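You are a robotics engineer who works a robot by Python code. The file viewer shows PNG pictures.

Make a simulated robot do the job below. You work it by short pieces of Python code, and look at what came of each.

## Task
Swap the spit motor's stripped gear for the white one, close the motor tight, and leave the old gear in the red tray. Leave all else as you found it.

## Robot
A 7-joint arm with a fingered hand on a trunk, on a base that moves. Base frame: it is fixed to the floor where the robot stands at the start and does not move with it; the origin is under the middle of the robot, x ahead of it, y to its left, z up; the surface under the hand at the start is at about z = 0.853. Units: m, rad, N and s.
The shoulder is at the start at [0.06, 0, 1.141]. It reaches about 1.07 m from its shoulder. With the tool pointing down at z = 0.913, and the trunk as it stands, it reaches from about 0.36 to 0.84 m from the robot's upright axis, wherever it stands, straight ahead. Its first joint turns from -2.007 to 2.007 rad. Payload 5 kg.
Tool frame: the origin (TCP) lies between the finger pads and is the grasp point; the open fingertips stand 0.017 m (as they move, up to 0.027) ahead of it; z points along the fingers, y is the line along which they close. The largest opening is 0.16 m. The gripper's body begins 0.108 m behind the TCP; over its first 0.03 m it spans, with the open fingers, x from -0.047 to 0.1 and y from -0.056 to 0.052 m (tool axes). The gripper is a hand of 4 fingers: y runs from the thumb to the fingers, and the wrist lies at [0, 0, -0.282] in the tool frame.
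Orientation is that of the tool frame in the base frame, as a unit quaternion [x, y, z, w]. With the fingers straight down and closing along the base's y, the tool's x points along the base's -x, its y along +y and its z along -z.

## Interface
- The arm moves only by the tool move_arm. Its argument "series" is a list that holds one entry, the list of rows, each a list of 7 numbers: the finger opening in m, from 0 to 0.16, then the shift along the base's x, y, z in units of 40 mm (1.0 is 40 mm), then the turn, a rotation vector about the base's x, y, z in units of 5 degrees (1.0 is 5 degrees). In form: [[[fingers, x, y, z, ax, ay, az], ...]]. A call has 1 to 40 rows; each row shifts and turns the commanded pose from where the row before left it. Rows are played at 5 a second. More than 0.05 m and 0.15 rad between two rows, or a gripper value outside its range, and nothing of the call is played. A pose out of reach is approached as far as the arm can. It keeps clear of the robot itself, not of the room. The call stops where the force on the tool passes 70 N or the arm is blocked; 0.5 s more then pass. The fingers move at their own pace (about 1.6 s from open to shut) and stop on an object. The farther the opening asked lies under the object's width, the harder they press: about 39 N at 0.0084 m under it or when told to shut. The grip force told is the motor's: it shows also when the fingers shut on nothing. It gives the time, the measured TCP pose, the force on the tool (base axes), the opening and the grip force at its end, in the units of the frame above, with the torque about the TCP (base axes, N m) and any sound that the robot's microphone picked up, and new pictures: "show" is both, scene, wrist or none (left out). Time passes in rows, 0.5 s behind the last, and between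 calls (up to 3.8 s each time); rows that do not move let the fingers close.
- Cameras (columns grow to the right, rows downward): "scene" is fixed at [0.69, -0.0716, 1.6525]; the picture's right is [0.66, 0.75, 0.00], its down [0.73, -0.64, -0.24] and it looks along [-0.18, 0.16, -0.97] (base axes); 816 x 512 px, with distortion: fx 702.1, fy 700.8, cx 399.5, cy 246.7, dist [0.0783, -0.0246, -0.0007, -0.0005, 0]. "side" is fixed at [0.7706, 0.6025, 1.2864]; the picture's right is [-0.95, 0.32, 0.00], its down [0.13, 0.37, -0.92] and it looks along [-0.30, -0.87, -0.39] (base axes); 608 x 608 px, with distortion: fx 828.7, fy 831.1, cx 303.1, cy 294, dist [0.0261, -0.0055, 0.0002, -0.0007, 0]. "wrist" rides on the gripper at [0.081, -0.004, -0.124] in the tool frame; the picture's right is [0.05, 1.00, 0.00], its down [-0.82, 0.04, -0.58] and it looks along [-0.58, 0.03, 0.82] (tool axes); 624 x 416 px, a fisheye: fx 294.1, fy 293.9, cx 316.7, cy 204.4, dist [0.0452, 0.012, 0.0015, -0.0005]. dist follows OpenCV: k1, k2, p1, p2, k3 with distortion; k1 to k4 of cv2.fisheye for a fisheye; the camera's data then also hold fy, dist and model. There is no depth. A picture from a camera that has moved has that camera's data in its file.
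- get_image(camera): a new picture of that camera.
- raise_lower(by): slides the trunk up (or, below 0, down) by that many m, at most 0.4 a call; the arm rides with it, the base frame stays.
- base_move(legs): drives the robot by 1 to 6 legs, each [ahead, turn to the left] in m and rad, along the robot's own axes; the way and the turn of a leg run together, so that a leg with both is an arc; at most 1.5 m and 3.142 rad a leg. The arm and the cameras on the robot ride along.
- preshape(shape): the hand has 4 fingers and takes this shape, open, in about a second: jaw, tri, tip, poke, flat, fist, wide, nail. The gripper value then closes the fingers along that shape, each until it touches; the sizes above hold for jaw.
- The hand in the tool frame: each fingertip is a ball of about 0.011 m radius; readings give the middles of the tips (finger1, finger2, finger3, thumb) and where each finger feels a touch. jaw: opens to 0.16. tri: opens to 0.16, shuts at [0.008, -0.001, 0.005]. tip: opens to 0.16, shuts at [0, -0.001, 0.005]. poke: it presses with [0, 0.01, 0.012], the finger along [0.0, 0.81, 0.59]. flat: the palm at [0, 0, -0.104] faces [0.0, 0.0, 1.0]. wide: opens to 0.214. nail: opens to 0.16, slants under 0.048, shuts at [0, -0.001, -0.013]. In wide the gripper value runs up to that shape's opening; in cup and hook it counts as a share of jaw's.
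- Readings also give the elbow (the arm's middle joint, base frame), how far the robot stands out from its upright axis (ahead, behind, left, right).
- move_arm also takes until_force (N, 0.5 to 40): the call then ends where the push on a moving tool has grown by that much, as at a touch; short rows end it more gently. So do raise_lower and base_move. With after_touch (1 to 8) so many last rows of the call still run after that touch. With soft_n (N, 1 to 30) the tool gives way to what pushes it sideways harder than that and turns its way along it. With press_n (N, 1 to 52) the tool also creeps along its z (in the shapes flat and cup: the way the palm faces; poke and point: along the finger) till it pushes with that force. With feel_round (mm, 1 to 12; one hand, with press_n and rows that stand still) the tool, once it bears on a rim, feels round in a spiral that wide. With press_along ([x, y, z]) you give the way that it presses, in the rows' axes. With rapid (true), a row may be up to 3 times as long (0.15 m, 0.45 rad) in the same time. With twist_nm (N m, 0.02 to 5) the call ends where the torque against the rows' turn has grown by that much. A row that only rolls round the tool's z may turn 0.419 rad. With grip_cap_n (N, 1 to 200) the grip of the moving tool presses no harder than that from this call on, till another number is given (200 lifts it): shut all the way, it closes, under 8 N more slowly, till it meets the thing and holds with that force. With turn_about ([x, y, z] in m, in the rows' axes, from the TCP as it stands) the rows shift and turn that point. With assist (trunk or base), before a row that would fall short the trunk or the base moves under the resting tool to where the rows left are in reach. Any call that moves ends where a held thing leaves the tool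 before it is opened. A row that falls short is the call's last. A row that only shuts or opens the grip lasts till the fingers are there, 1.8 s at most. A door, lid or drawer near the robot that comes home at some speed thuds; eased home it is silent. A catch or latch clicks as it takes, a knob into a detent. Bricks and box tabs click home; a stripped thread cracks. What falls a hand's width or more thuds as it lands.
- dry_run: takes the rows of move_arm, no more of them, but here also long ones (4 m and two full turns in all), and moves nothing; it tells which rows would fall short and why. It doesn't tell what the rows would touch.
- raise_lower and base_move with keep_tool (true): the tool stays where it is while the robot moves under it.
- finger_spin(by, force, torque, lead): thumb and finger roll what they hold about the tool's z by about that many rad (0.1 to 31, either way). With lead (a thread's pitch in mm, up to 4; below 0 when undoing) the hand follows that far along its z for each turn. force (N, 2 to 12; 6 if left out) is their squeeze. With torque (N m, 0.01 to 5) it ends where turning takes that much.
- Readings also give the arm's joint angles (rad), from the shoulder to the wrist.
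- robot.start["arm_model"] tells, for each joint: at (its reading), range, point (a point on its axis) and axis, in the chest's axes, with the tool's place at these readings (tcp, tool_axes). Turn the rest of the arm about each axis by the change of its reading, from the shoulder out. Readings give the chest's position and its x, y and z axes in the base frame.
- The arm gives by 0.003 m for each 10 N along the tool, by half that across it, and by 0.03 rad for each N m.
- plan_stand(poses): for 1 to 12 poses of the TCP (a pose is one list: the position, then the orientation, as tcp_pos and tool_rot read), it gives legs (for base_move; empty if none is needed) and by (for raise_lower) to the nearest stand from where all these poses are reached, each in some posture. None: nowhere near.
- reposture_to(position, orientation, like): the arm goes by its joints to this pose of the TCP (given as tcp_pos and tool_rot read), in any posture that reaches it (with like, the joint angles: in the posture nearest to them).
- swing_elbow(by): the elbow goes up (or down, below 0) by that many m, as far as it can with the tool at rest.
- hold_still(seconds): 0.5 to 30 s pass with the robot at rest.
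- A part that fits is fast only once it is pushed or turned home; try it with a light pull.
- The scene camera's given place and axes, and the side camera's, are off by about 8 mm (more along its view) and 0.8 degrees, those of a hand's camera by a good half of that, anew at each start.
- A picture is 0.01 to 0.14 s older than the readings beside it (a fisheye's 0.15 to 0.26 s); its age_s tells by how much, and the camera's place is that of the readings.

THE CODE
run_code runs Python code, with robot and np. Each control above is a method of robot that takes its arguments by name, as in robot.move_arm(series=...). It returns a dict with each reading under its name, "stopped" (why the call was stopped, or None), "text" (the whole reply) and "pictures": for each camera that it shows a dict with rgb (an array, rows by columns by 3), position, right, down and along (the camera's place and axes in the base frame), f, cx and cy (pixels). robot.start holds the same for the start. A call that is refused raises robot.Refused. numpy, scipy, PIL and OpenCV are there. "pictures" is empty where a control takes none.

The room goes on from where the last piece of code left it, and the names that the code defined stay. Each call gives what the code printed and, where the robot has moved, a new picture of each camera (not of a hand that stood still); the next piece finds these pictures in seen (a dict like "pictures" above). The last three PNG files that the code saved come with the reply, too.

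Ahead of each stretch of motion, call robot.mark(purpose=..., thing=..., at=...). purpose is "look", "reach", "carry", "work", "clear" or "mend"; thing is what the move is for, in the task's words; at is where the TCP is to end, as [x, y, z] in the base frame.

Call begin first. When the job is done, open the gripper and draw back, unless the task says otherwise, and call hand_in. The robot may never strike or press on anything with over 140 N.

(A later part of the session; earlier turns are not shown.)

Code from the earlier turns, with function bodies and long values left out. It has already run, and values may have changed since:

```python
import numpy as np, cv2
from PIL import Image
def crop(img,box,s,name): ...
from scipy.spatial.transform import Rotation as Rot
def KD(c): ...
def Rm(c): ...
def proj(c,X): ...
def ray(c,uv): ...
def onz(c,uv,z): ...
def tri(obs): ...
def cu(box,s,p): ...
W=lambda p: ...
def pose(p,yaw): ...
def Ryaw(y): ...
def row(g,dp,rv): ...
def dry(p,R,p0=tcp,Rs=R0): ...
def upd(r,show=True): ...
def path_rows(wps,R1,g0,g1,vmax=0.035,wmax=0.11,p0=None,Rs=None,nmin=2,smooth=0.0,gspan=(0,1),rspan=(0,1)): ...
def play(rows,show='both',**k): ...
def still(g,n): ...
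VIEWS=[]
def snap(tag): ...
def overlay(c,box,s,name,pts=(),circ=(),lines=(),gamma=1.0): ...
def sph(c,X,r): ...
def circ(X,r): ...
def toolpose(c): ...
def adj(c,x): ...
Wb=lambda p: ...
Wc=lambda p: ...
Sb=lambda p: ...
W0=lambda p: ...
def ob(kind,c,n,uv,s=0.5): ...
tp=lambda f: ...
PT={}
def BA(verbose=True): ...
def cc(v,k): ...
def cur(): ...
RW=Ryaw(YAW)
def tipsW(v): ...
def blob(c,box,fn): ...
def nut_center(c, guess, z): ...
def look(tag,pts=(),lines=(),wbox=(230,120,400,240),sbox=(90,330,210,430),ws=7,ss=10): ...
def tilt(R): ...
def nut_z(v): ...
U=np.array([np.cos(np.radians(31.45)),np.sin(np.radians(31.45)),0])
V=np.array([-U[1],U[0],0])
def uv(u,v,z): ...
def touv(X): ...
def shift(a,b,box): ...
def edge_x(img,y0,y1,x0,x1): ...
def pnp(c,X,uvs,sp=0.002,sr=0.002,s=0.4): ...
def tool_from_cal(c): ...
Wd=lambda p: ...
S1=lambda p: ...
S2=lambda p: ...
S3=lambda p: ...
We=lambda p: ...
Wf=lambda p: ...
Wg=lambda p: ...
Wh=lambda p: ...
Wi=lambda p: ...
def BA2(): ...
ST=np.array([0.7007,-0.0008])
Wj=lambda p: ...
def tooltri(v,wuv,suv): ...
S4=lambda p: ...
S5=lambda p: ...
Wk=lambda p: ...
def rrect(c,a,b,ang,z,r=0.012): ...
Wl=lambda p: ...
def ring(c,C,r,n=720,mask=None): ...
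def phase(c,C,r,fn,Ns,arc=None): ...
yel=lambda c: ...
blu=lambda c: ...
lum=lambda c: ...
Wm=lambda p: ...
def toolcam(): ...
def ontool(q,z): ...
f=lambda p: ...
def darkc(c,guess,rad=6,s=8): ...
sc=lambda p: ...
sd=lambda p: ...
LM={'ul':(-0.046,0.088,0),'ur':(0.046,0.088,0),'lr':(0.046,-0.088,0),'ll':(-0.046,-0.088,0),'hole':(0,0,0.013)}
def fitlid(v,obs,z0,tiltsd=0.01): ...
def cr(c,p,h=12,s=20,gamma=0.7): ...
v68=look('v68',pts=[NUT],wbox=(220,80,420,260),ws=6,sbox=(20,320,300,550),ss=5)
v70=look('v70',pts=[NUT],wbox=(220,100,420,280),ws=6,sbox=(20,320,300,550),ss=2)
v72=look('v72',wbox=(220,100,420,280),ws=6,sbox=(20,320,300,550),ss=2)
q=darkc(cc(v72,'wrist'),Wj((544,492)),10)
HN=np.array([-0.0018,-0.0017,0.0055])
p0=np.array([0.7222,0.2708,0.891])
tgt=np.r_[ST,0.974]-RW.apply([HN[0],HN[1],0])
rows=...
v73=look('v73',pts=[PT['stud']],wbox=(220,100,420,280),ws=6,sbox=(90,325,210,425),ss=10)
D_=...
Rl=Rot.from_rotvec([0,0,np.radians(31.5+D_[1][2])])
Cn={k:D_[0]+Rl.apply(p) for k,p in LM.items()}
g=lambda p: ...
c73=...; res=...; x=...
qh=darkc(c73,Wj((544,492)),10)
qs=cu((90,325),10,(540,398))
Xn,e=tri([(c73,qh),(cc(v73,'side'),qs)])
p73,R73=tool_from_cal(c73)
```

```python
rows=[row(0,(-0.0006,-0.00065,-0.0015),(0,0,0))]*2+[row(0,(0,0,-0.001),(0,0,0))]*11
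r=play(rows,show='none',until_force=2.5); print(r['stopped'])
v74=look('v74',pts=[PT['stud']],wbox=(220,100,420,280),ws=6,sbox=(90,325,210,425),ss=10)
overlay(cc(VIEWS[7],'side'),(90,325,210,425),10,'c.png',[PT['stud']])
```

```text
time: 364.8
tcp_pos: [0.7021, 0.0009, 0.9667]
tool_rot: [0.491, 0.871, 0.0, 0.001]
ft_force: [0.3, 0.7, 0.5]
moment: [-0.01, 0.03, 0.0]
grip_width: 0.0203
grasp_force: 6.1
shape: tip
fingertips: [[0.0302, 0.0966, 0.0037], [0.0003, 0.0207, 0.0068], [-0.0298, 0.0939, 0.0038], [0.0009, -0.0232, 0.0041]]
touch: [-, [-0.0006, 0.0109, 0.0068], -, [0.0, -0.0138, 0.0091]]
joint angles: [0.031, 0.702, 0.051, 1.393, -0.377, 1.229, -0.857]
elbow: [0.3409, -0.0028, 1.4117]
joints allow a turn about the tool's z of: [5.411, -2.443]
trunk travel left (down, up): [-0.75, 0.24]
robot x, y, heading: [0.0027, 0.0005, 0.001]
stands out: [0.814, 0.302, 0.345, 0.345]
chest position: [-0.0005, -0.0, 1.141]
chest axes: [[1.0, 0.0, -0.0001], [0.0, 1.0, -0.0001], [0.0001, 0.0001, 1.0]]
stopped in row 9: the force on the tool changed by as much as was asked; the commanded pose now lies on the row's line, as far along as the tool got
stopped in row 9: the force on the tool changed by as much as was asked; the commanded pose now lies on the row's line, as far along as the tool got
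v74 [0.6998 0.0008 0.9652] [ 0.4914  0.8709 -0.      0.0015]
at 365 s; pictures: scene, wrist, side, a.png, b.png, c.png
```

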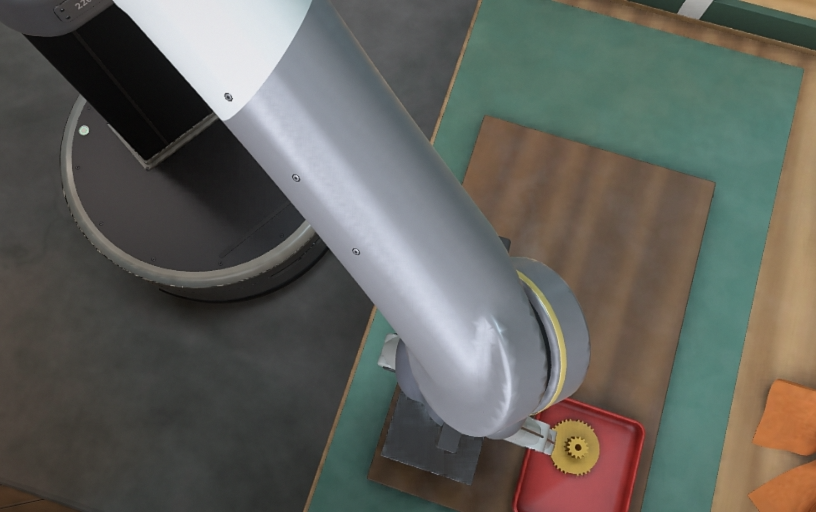

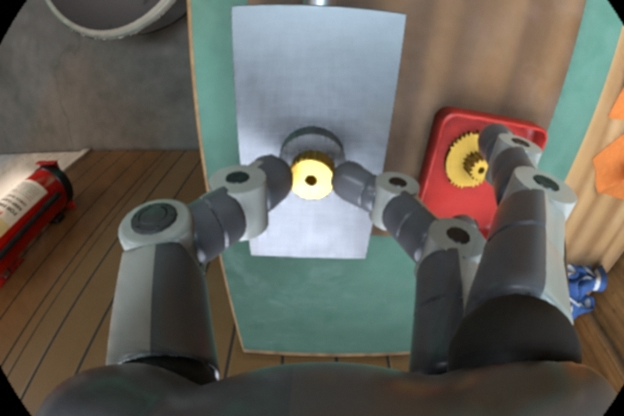

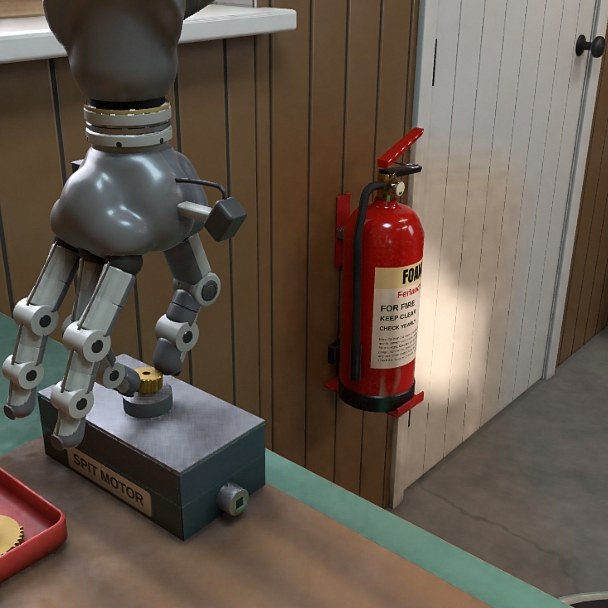

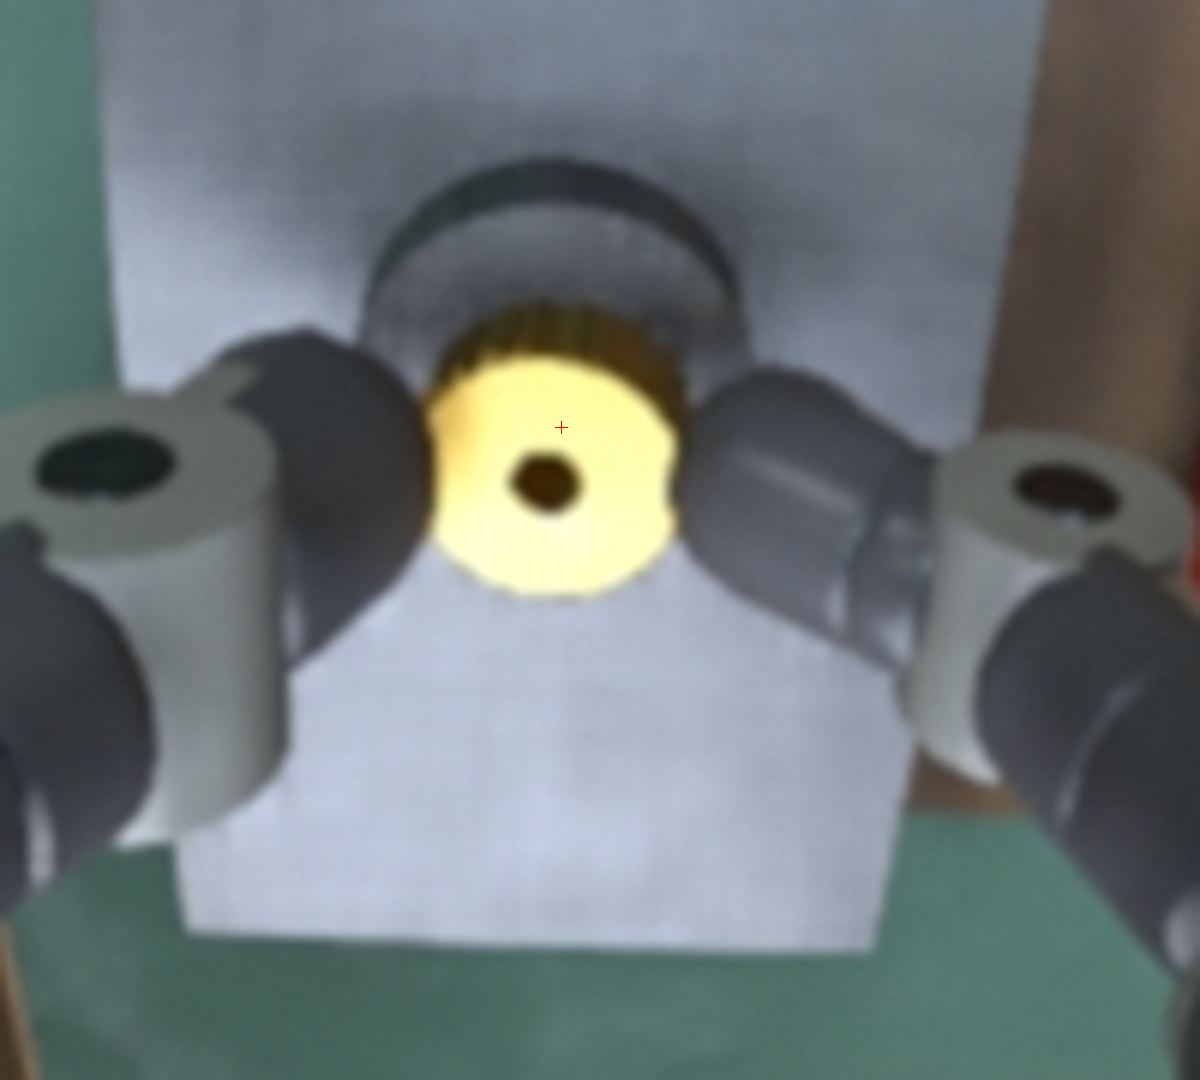

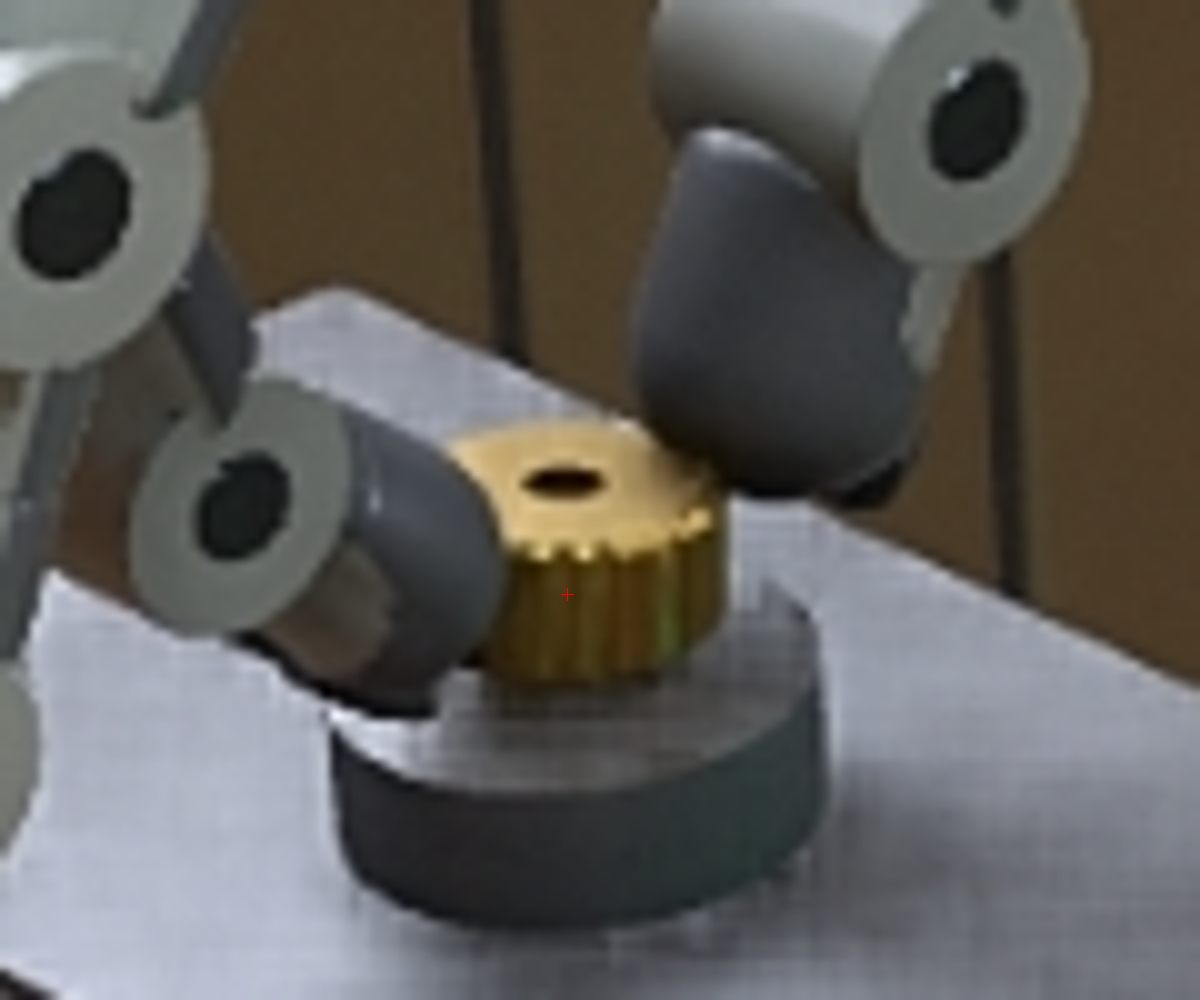

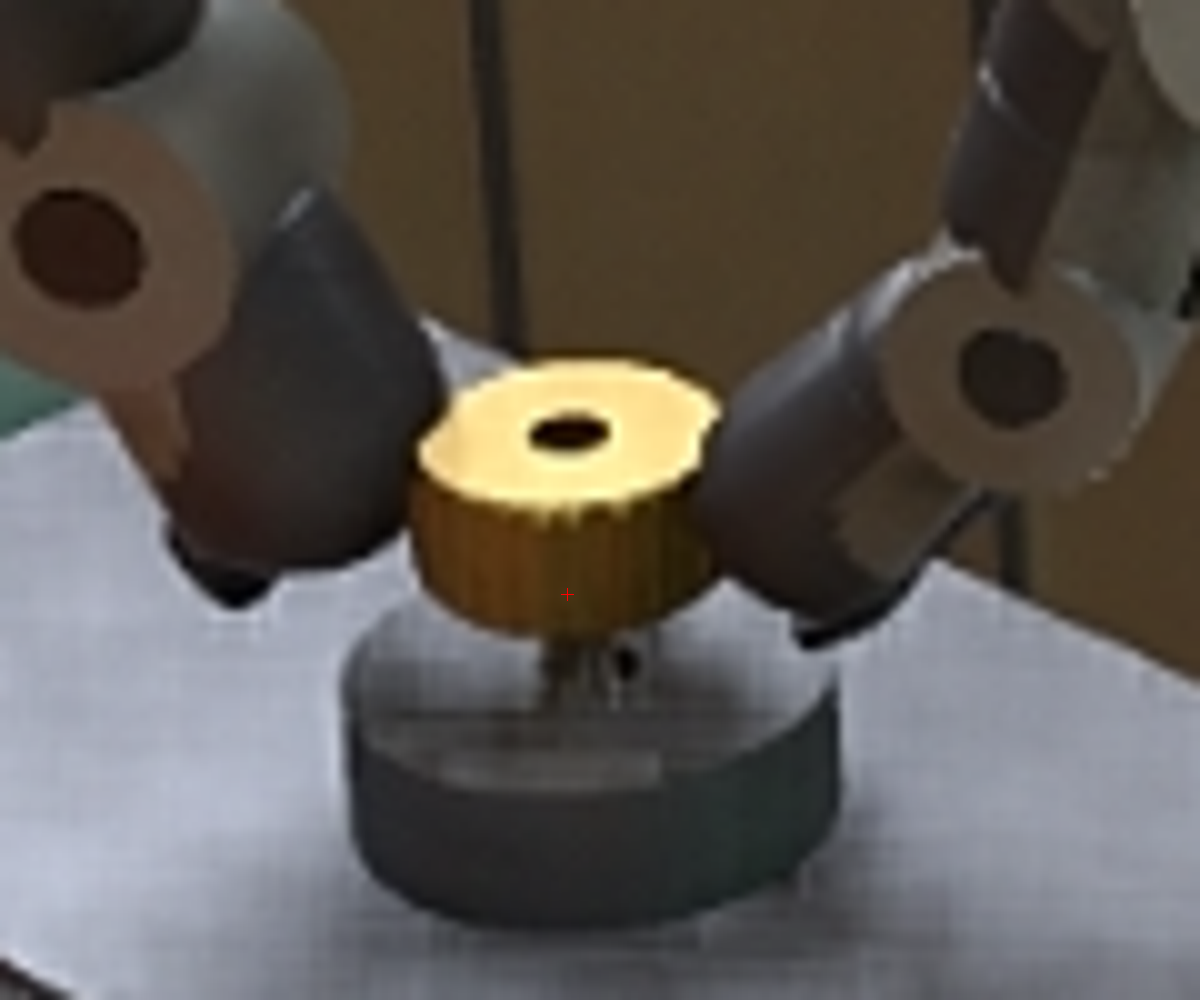

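```python
v74b=snap('v74b')
overlay(cc(v74b,'wrist'),(150,0,500,330),4,'c.png')
ims=[]
for vv in (v70,v73,v74b):
    a=cc(vv,'wrist')['rgb'][145:207,282:342]; ims.append(np.array(Image.fromarray(a).resize((540,558),Image.BICUBIC)))
Image.fromarray(np.hstack(ims)).save('a.png')
ims=[]
for vv in (v73,v74b,VIEWS[6]):
    a=cc(vv,'side')['rgb'][350:405,125:170]; a=(255*(a/255.)**0.7).astype(np.uint8); ims.append(np.array(Image.fromarray(a).resize((540,660),Image.BICUBIC)))
Image.fromarray(np.hstack(ims)).save('b.png')
```

```text
at 365 s; pictures: c.png, a.png, b.png
```

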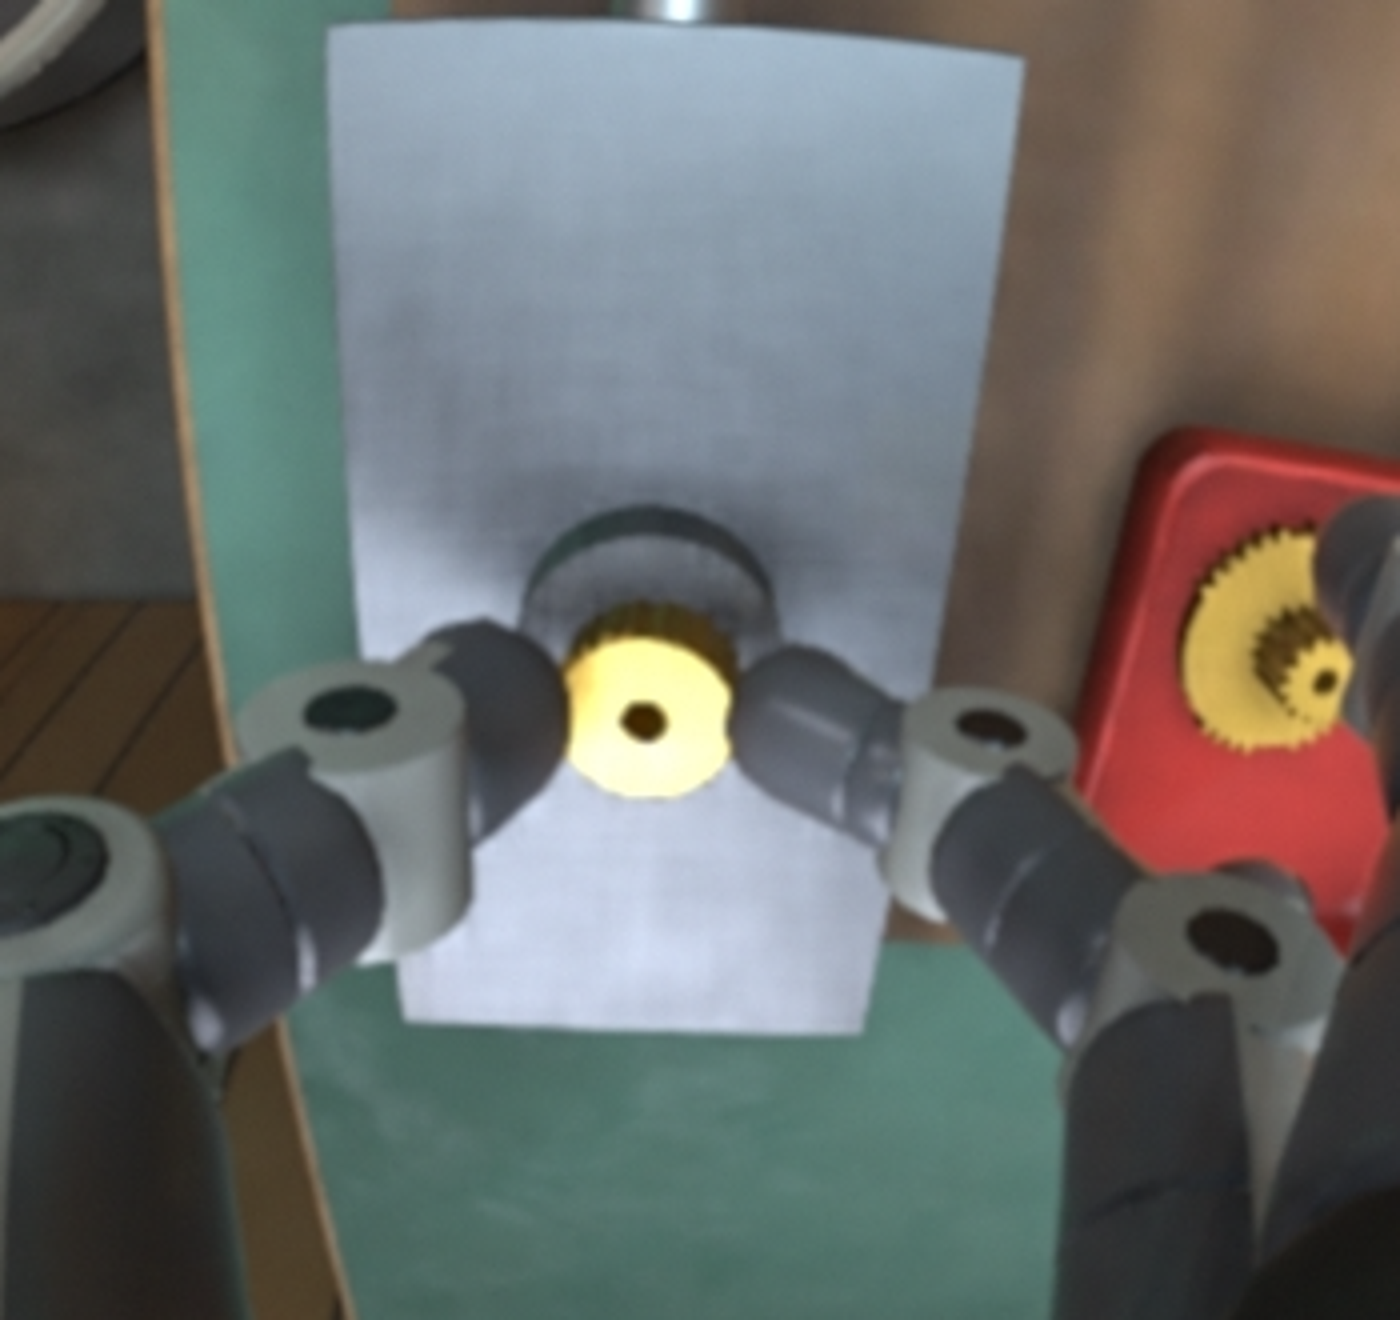

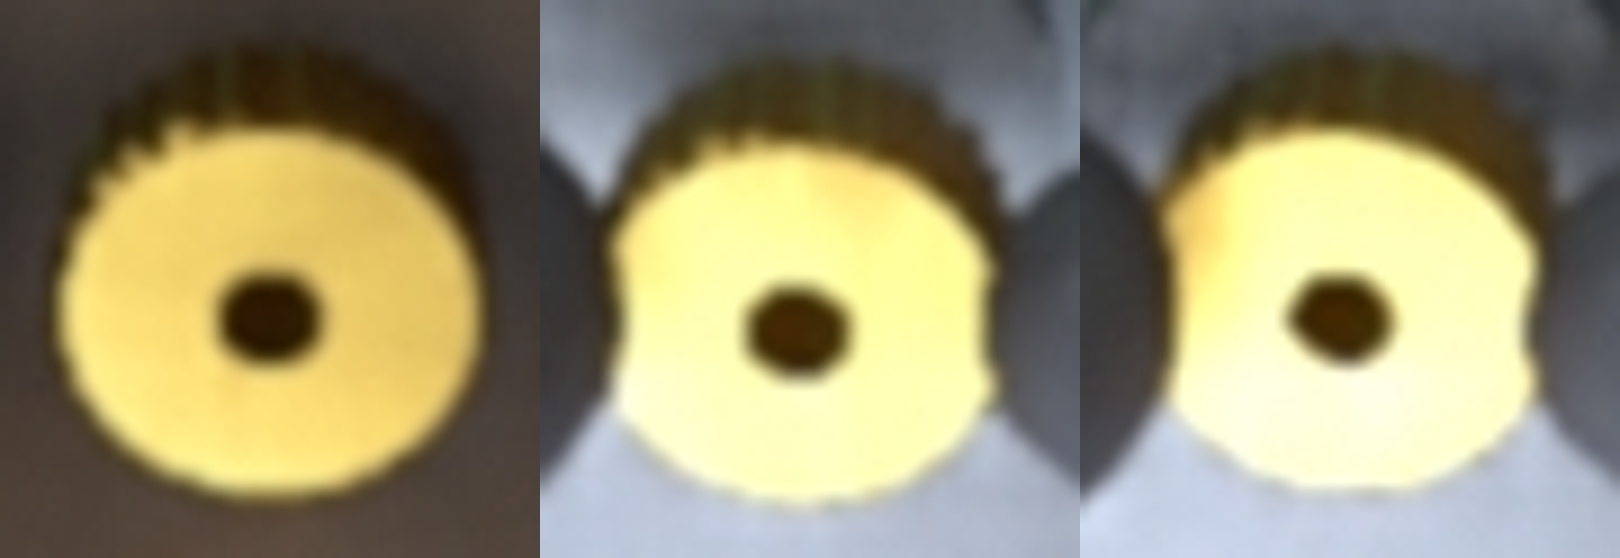

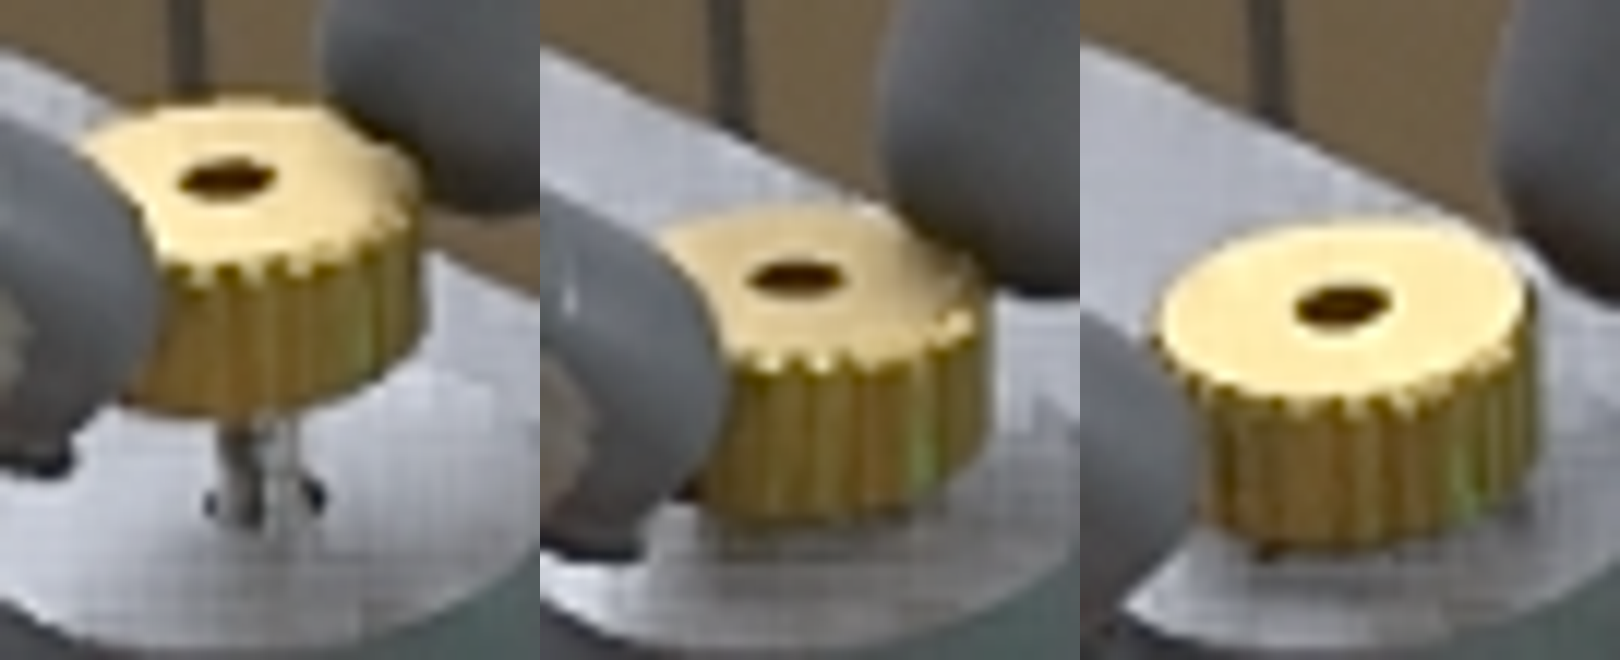

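```python
c74,x,res=pnp(cc(v74b,'wrist'),[Cn[k] for k in ('ul','ur','lr','ll')],[g((327,28)),g((1025,60)),g((863,1033)),g((406,1021))],sp=0.003,sr=0.003); print(x,res)
qh=darkc(c74,Wj((546,483)),10); qs=darkc(cc(v74b,'side'),cu((90,325),10,(565,482)),6)
Xn,e=tri([(c74,qh),(cc(v74b,'side'),qs)]); print(Xn,e)
p74,R74=tool_from_cal(c74); print(p74,tilt(R74),R74.inv().apply(Xn-p74))
def cyl(X,tu,tv):
    Rn=Rot.from_rotvec(np.radians(tu)*np.r_[U[:2],0]+np.radians(tv)*np.r_[V[:2],0])
    t=np.linspace(0,2*np.pi,80); ring_=np.c_[np.cos(t),np.sin(t),0*t]
    return [X+Rn.apply(0.0122*ring_),X+Rn.apply(0.0128*ring_-[0,0,0.0115])],X+Rn.apply([0,0,-0.012])
L,bc=cyl(Xn,0,-6); print('bottom centre',bc)
overlay(cc(v74b,'side'),(120,350,180,410),16,'a.png',[PT['stud'],Xn],lines=L,gamma=0.7)
overlay(c74,(275,140,350,210),14,'b.png',[PT['stud'],Xn],lines=L,gamma=0.9)
for i in (4,5,6): print(VIEWS[i]['tag'],nut_z(VIEWS[i]))
```

```text
[-0.      0.0003 -0.0011  0.0006 -0.0014  0.0002] [-0.0097 -0.0436 -0.1101 -0.0401 -0.0016  0.3157  0.1892 -0.1961]
[ 0.6999 -0.0019  0.9583] [array([0., 0.]), array([0., 0.])]
[0.6998 0.0011 0.9663] [-0.084  -0.2197 -0.2554] [-0.0026 -0.0015  0.008 ]
bottom centre [ 0.701  -0.0012  0.9463]
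pinch nut (np.float64(0.9533999999999999), array([ 0.1131, -0.0461]))
spin1 (np.float64(0.9542999999999999), array([ 0.2902, -0.0188]))
spin2 (np.float64(0.9561999999999999), array([0.3342, 0.0033]))
at 365 s; pictures: a.png, b.png
```

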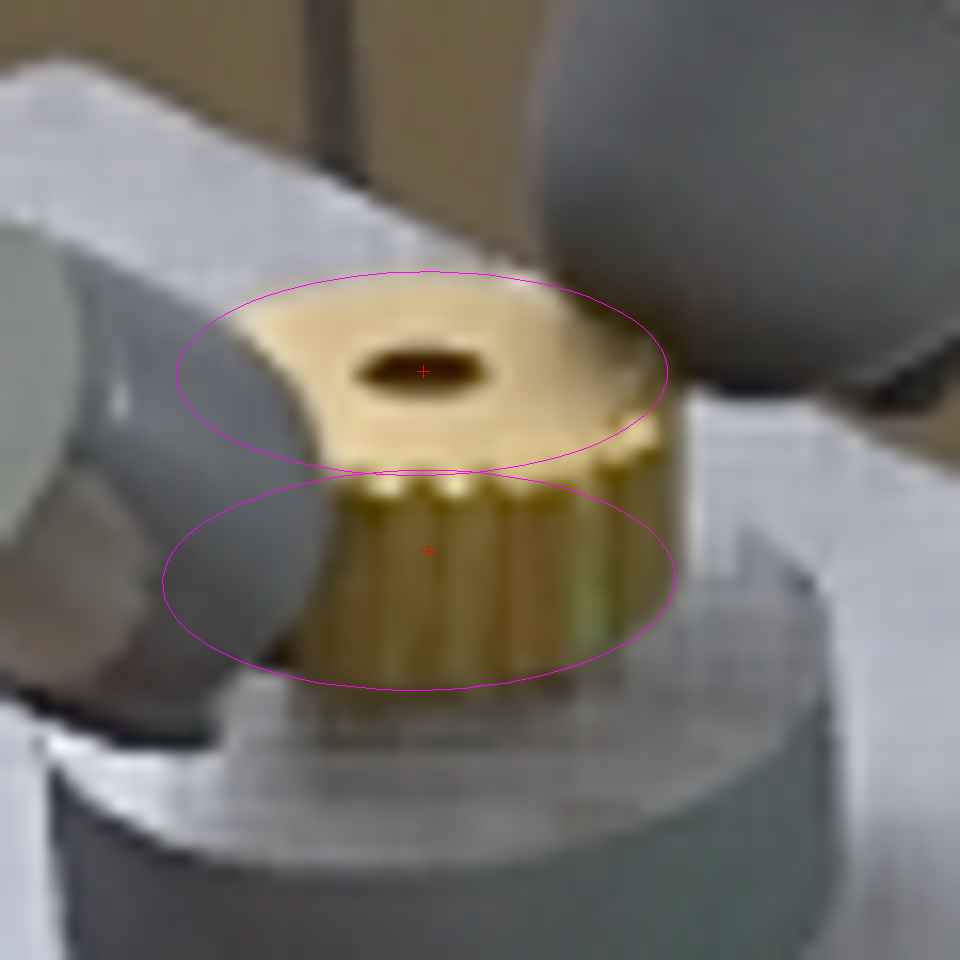

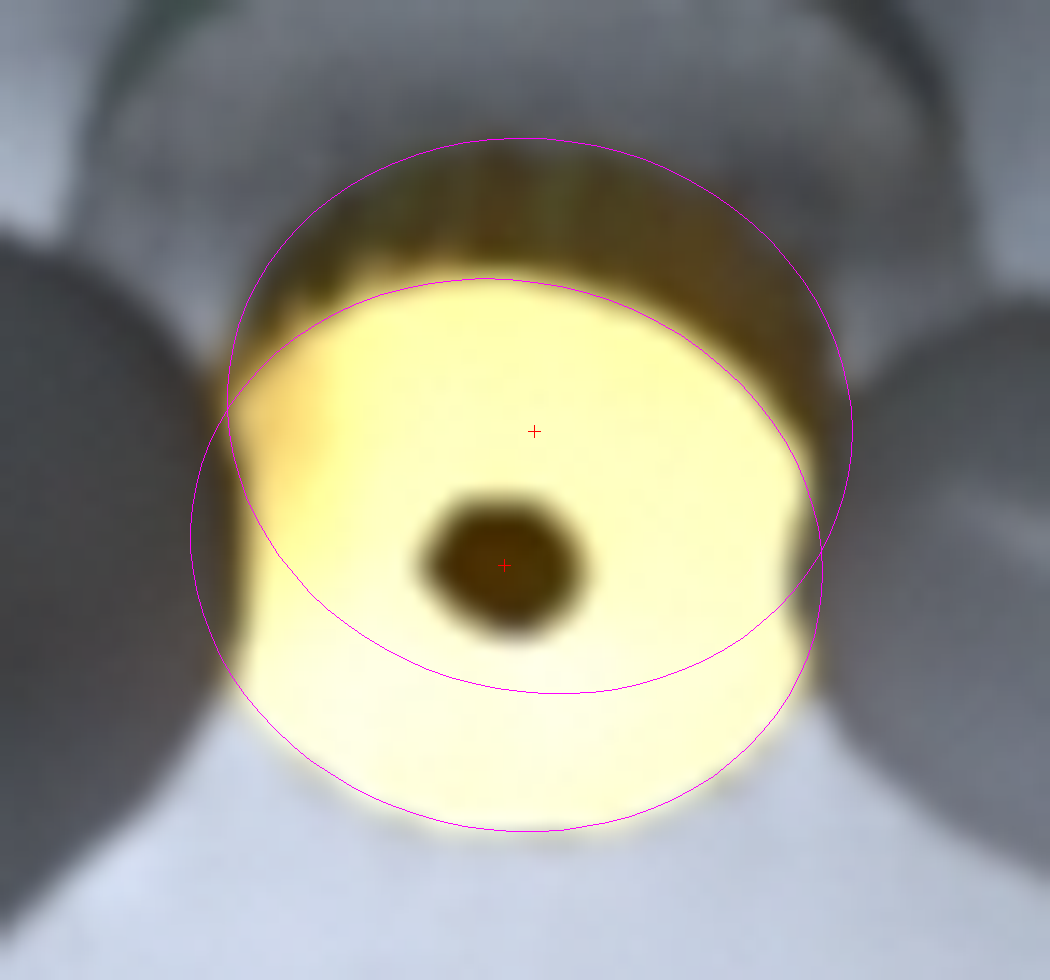

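```python
robot.mark(purpose='mend',thing="the spit motor's brass nut",at=[0.7012,0.0,0.9615])
rows=[row(0.031,(0,0,0),(0,0,0)),row(0.031,(0.00025,-0.0004,-0.0022),(0,0,0)),row(0.031,(0.00025,-0.0004,-0.0022),(0,0,0))]
r=play(rows,show='none'); print(r['stopped'])
v75=look('v75',pts=[PT['stud']],wbox=(220,100,420,280),ws=6,sbox=(90,325,210,425),ss=10)
overlay(cc(v75,'wrist'),(150,0,500,330),4,'c.png')
print(nut_z(v75))
```

```text
time: 366.7
tcp_pos: [0.6994, -0.0004, 0.9627]
tool_rot: [0.491, 0.871, 0.001, 0.002]
ft_force: [0.0, 0.2, 0.6]
moment: [0.01, 0.04, 0.0]
grip_width: 0.0293
grasp_force: 0.0
shape: tip
fingertips: [[0.0295, 0.1229, -0.0125], [0.0001, 0.0264, 0.0067], [-0.0306, 0.1236, -0.0151], [0.0004, -0.028, 0.0041]]
joint angles: [0.035, 0.705, 0.051, 1.4, -0.372, 1.215, -0.855]
elbow: [0.3401, -0.0086, 1.4092]
joints allow a turn about the tool's z of: [5.411, -2.443]
trunk travel left (down, up): [-0.75, 0.24]
robot x, y, heading: [0.0027, 0.0005, 0.001]
stands out: [0.84, 0.302, 0.345, 0.345]
chest position: [-0.0006, -0.0, 1.141]
chest axes: [[1.0, 0.0, 0.0], [0.0, 1.0, -0.0001], [0.0, 0.0001, 1.0]]
None
v75 [ 0.6998 -0.0007  0.9606] [0.4908 0.8712 0.0006 0.0011]
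(np.float64(0.9571), array([ 1.1963, -0.1347]))
at 367 s; pictures: scene, wrist, side, a.png, b.png, c.png
```

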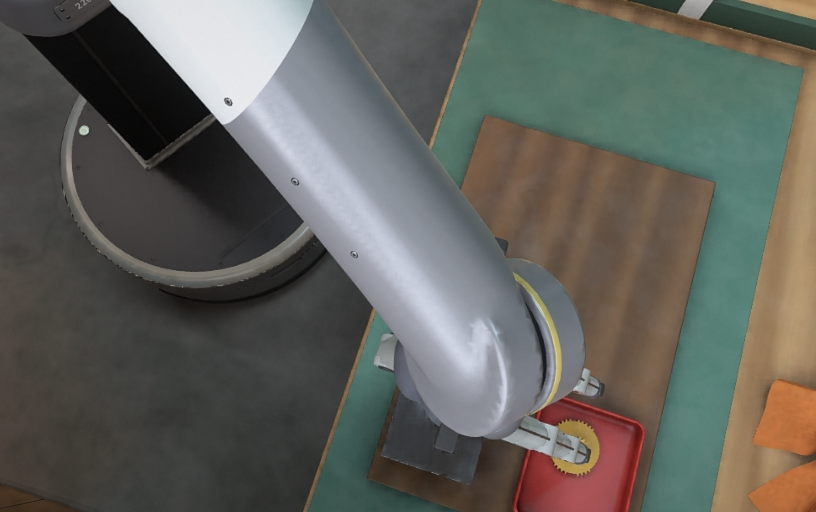

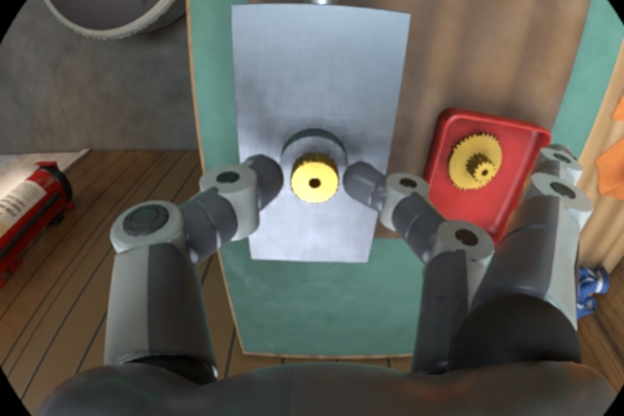

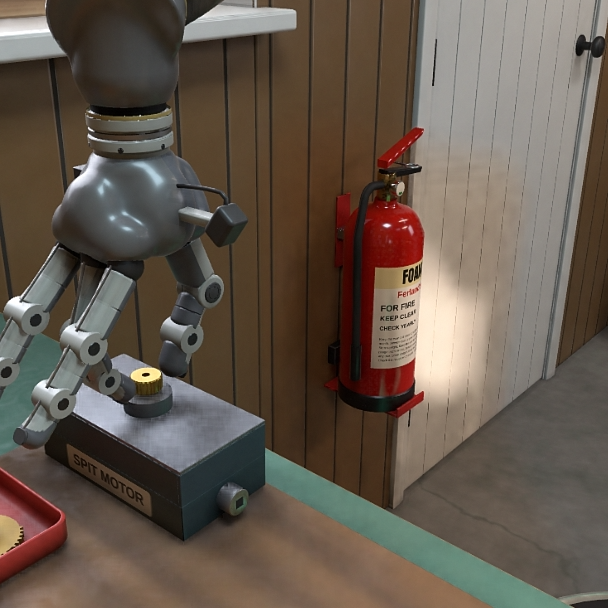

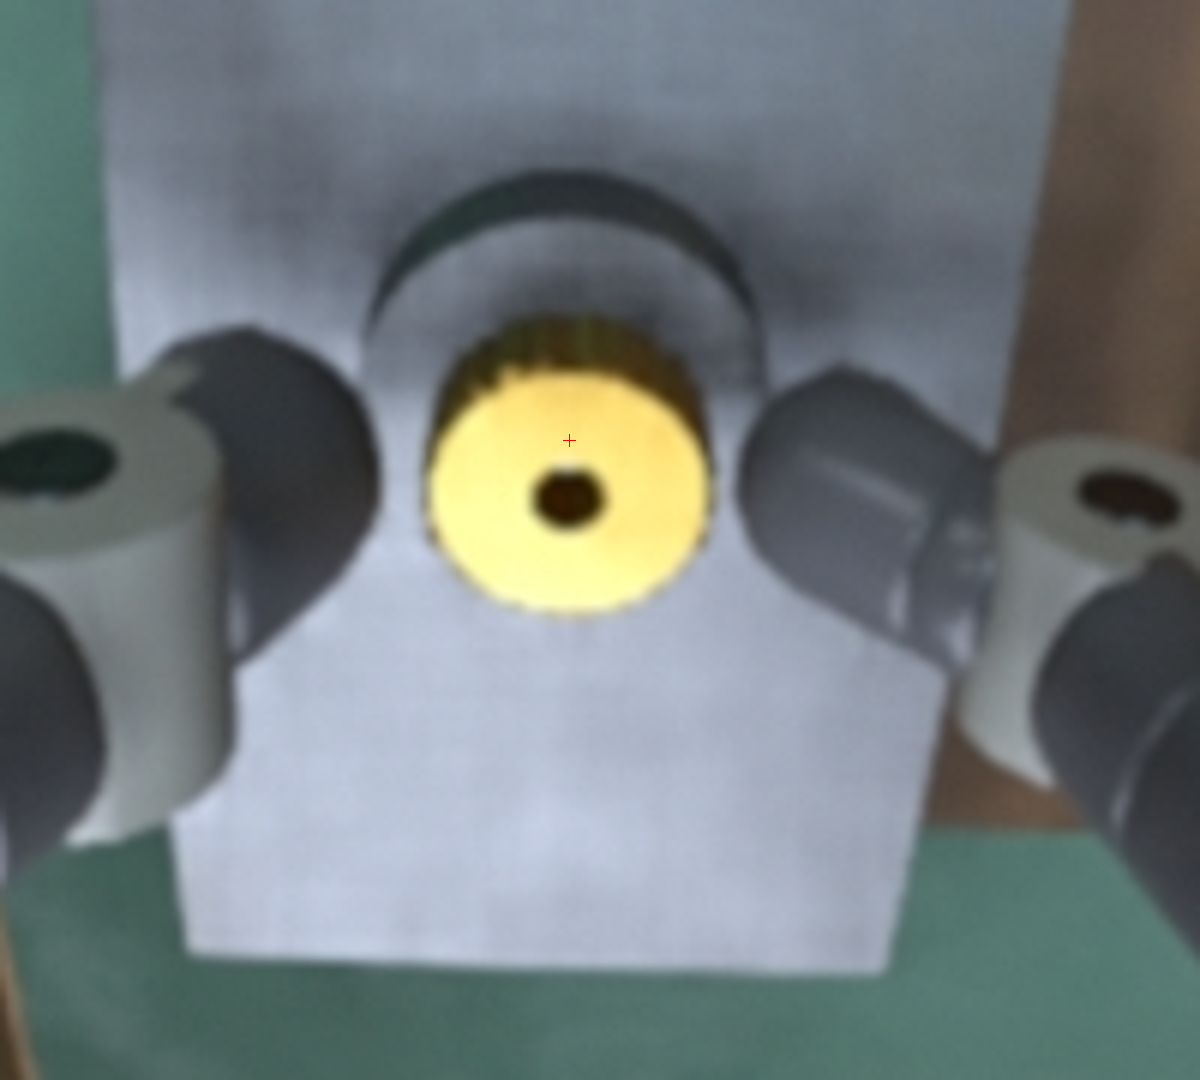

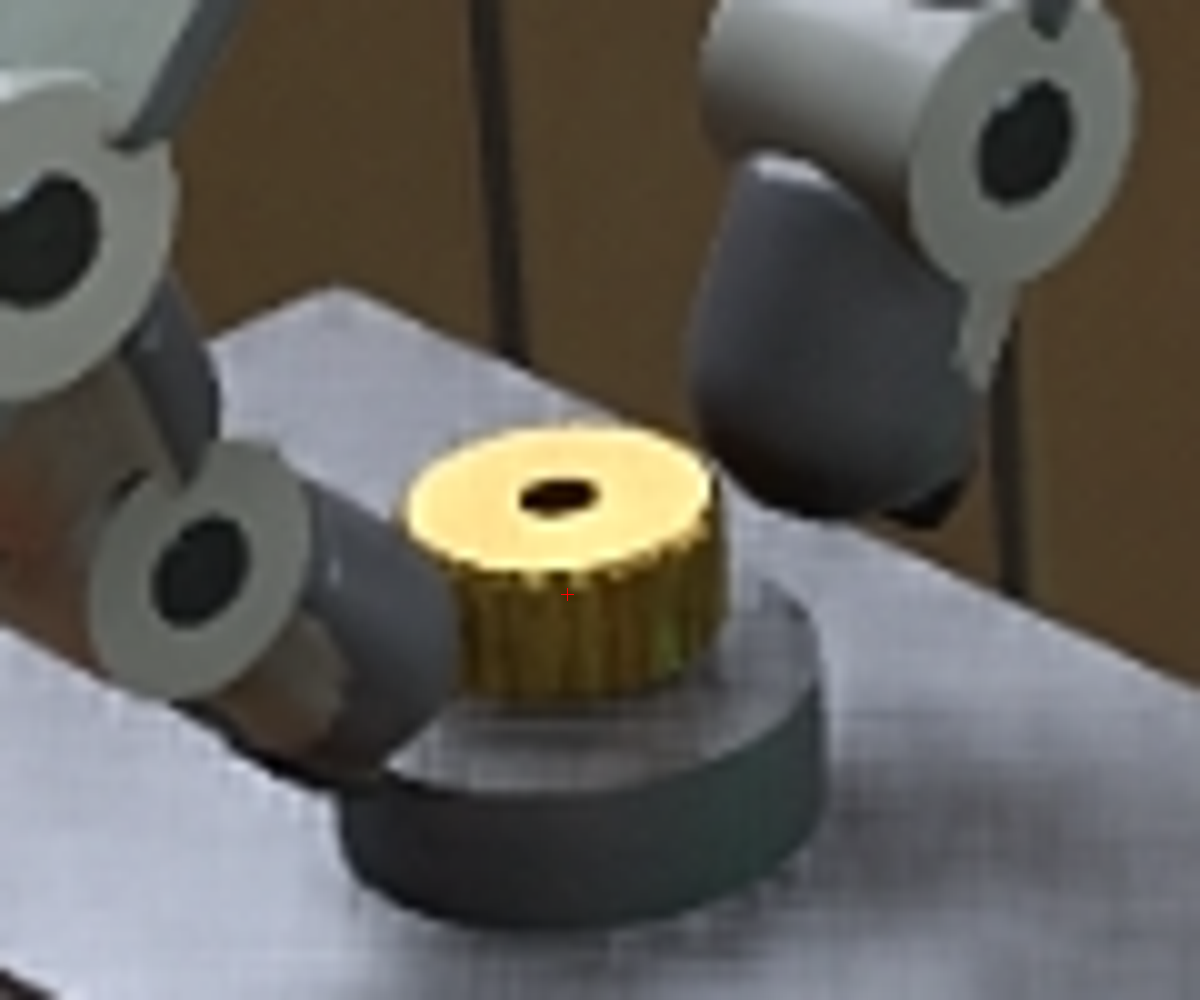

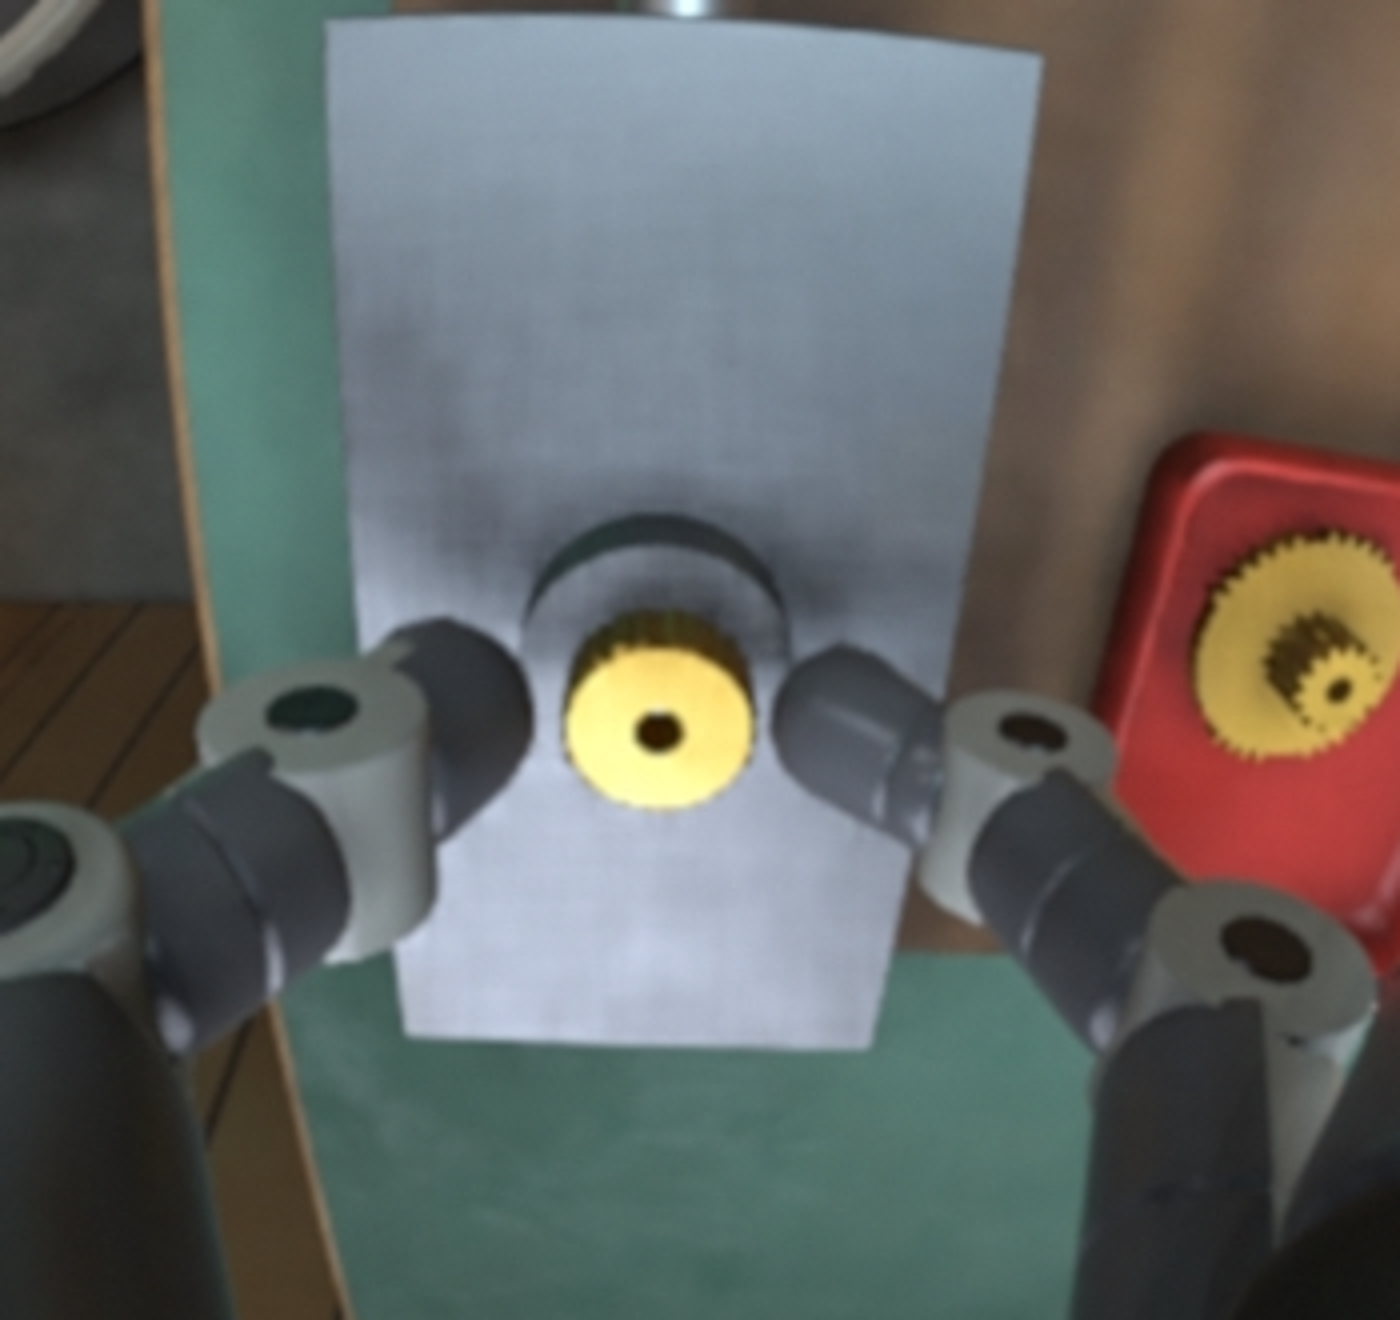

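```python
def lidpnp(v,pts):
    c,x,res=pnp(cc(v,'wrist'),[Cn[k] for k in ('ul','ur','lr','ll')],[g(p) for p in pts],sp=0.003,sr=0.003); return c,res
c75,res=lidpnp(v75,[(325,20),(1043,58),(872,1050),(406,1036)]); print(res)
qh=darkc(c75,Wj((568,498)),10); qs=darkc(cc(v75,'side'),cu((90,325),10,(558,497)),6)
Xn,e=tri([(c75,qh),(cc(v75,'side'),qs)]); print(Xn,e)
p75,R75=tool_from_cal(c75); print(p75,tilt(R75),R75.inv().apply(Xn-p75))
NAX=Xn[:2].copy()
def nutz2(v,guess=None):
    c=cc(v,'side'); q=darkc(c,proj(c,np.r_[NAX,guess or 0.9555])[0],5)
    zs=np.linspace(0.945,0.97,501); pr=proj(c,np.c_[np.full(501,NAX[0]),np.full(501,NAX[1]),zs]); i=np.argmin(np.linalg.norm(pr-q,axis=1))
    return round(zs[i],5),np.round(pr[i]-q,2)
print(nutz2(v75,0.9572))
for i in (0,4,5,6): print(VIEWS[i]['tag'],nutz2(VIEWS[i],0.954))
# the pinch when unscrewing, for reference
overlay(cc(VIEWS[4],'wrist'),(220,100,420,280),6,'a.png')
```

```text
[ 0.0917  0.2419  0.0592 -0.3461 -0.2719  0.112   0.1388  0.0127]
[ 0.7007 -0.0012  0.9574] [array([-0. , -0.1]), array([-0., -0.])]
[0.6993 0.0001 0.9614] [ 0.0022 -0.1678 -0.1842] [-0.0018  0.0005  0.004 ]
(np.float64(0.9574), array([-0.05,  0.01]))
start (np.float64(0.9538), array([-1.23,  0.08]))
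pinch nut (np.float64(0.95375), array([-1.27,  0.09]))
spin1 (np.float64(0.95465), array([-1.08,  0.08]))
spin2 (np.float64(0.95655), array([-1.04,  0.06]))
at 367 s; pictures: a.png
```

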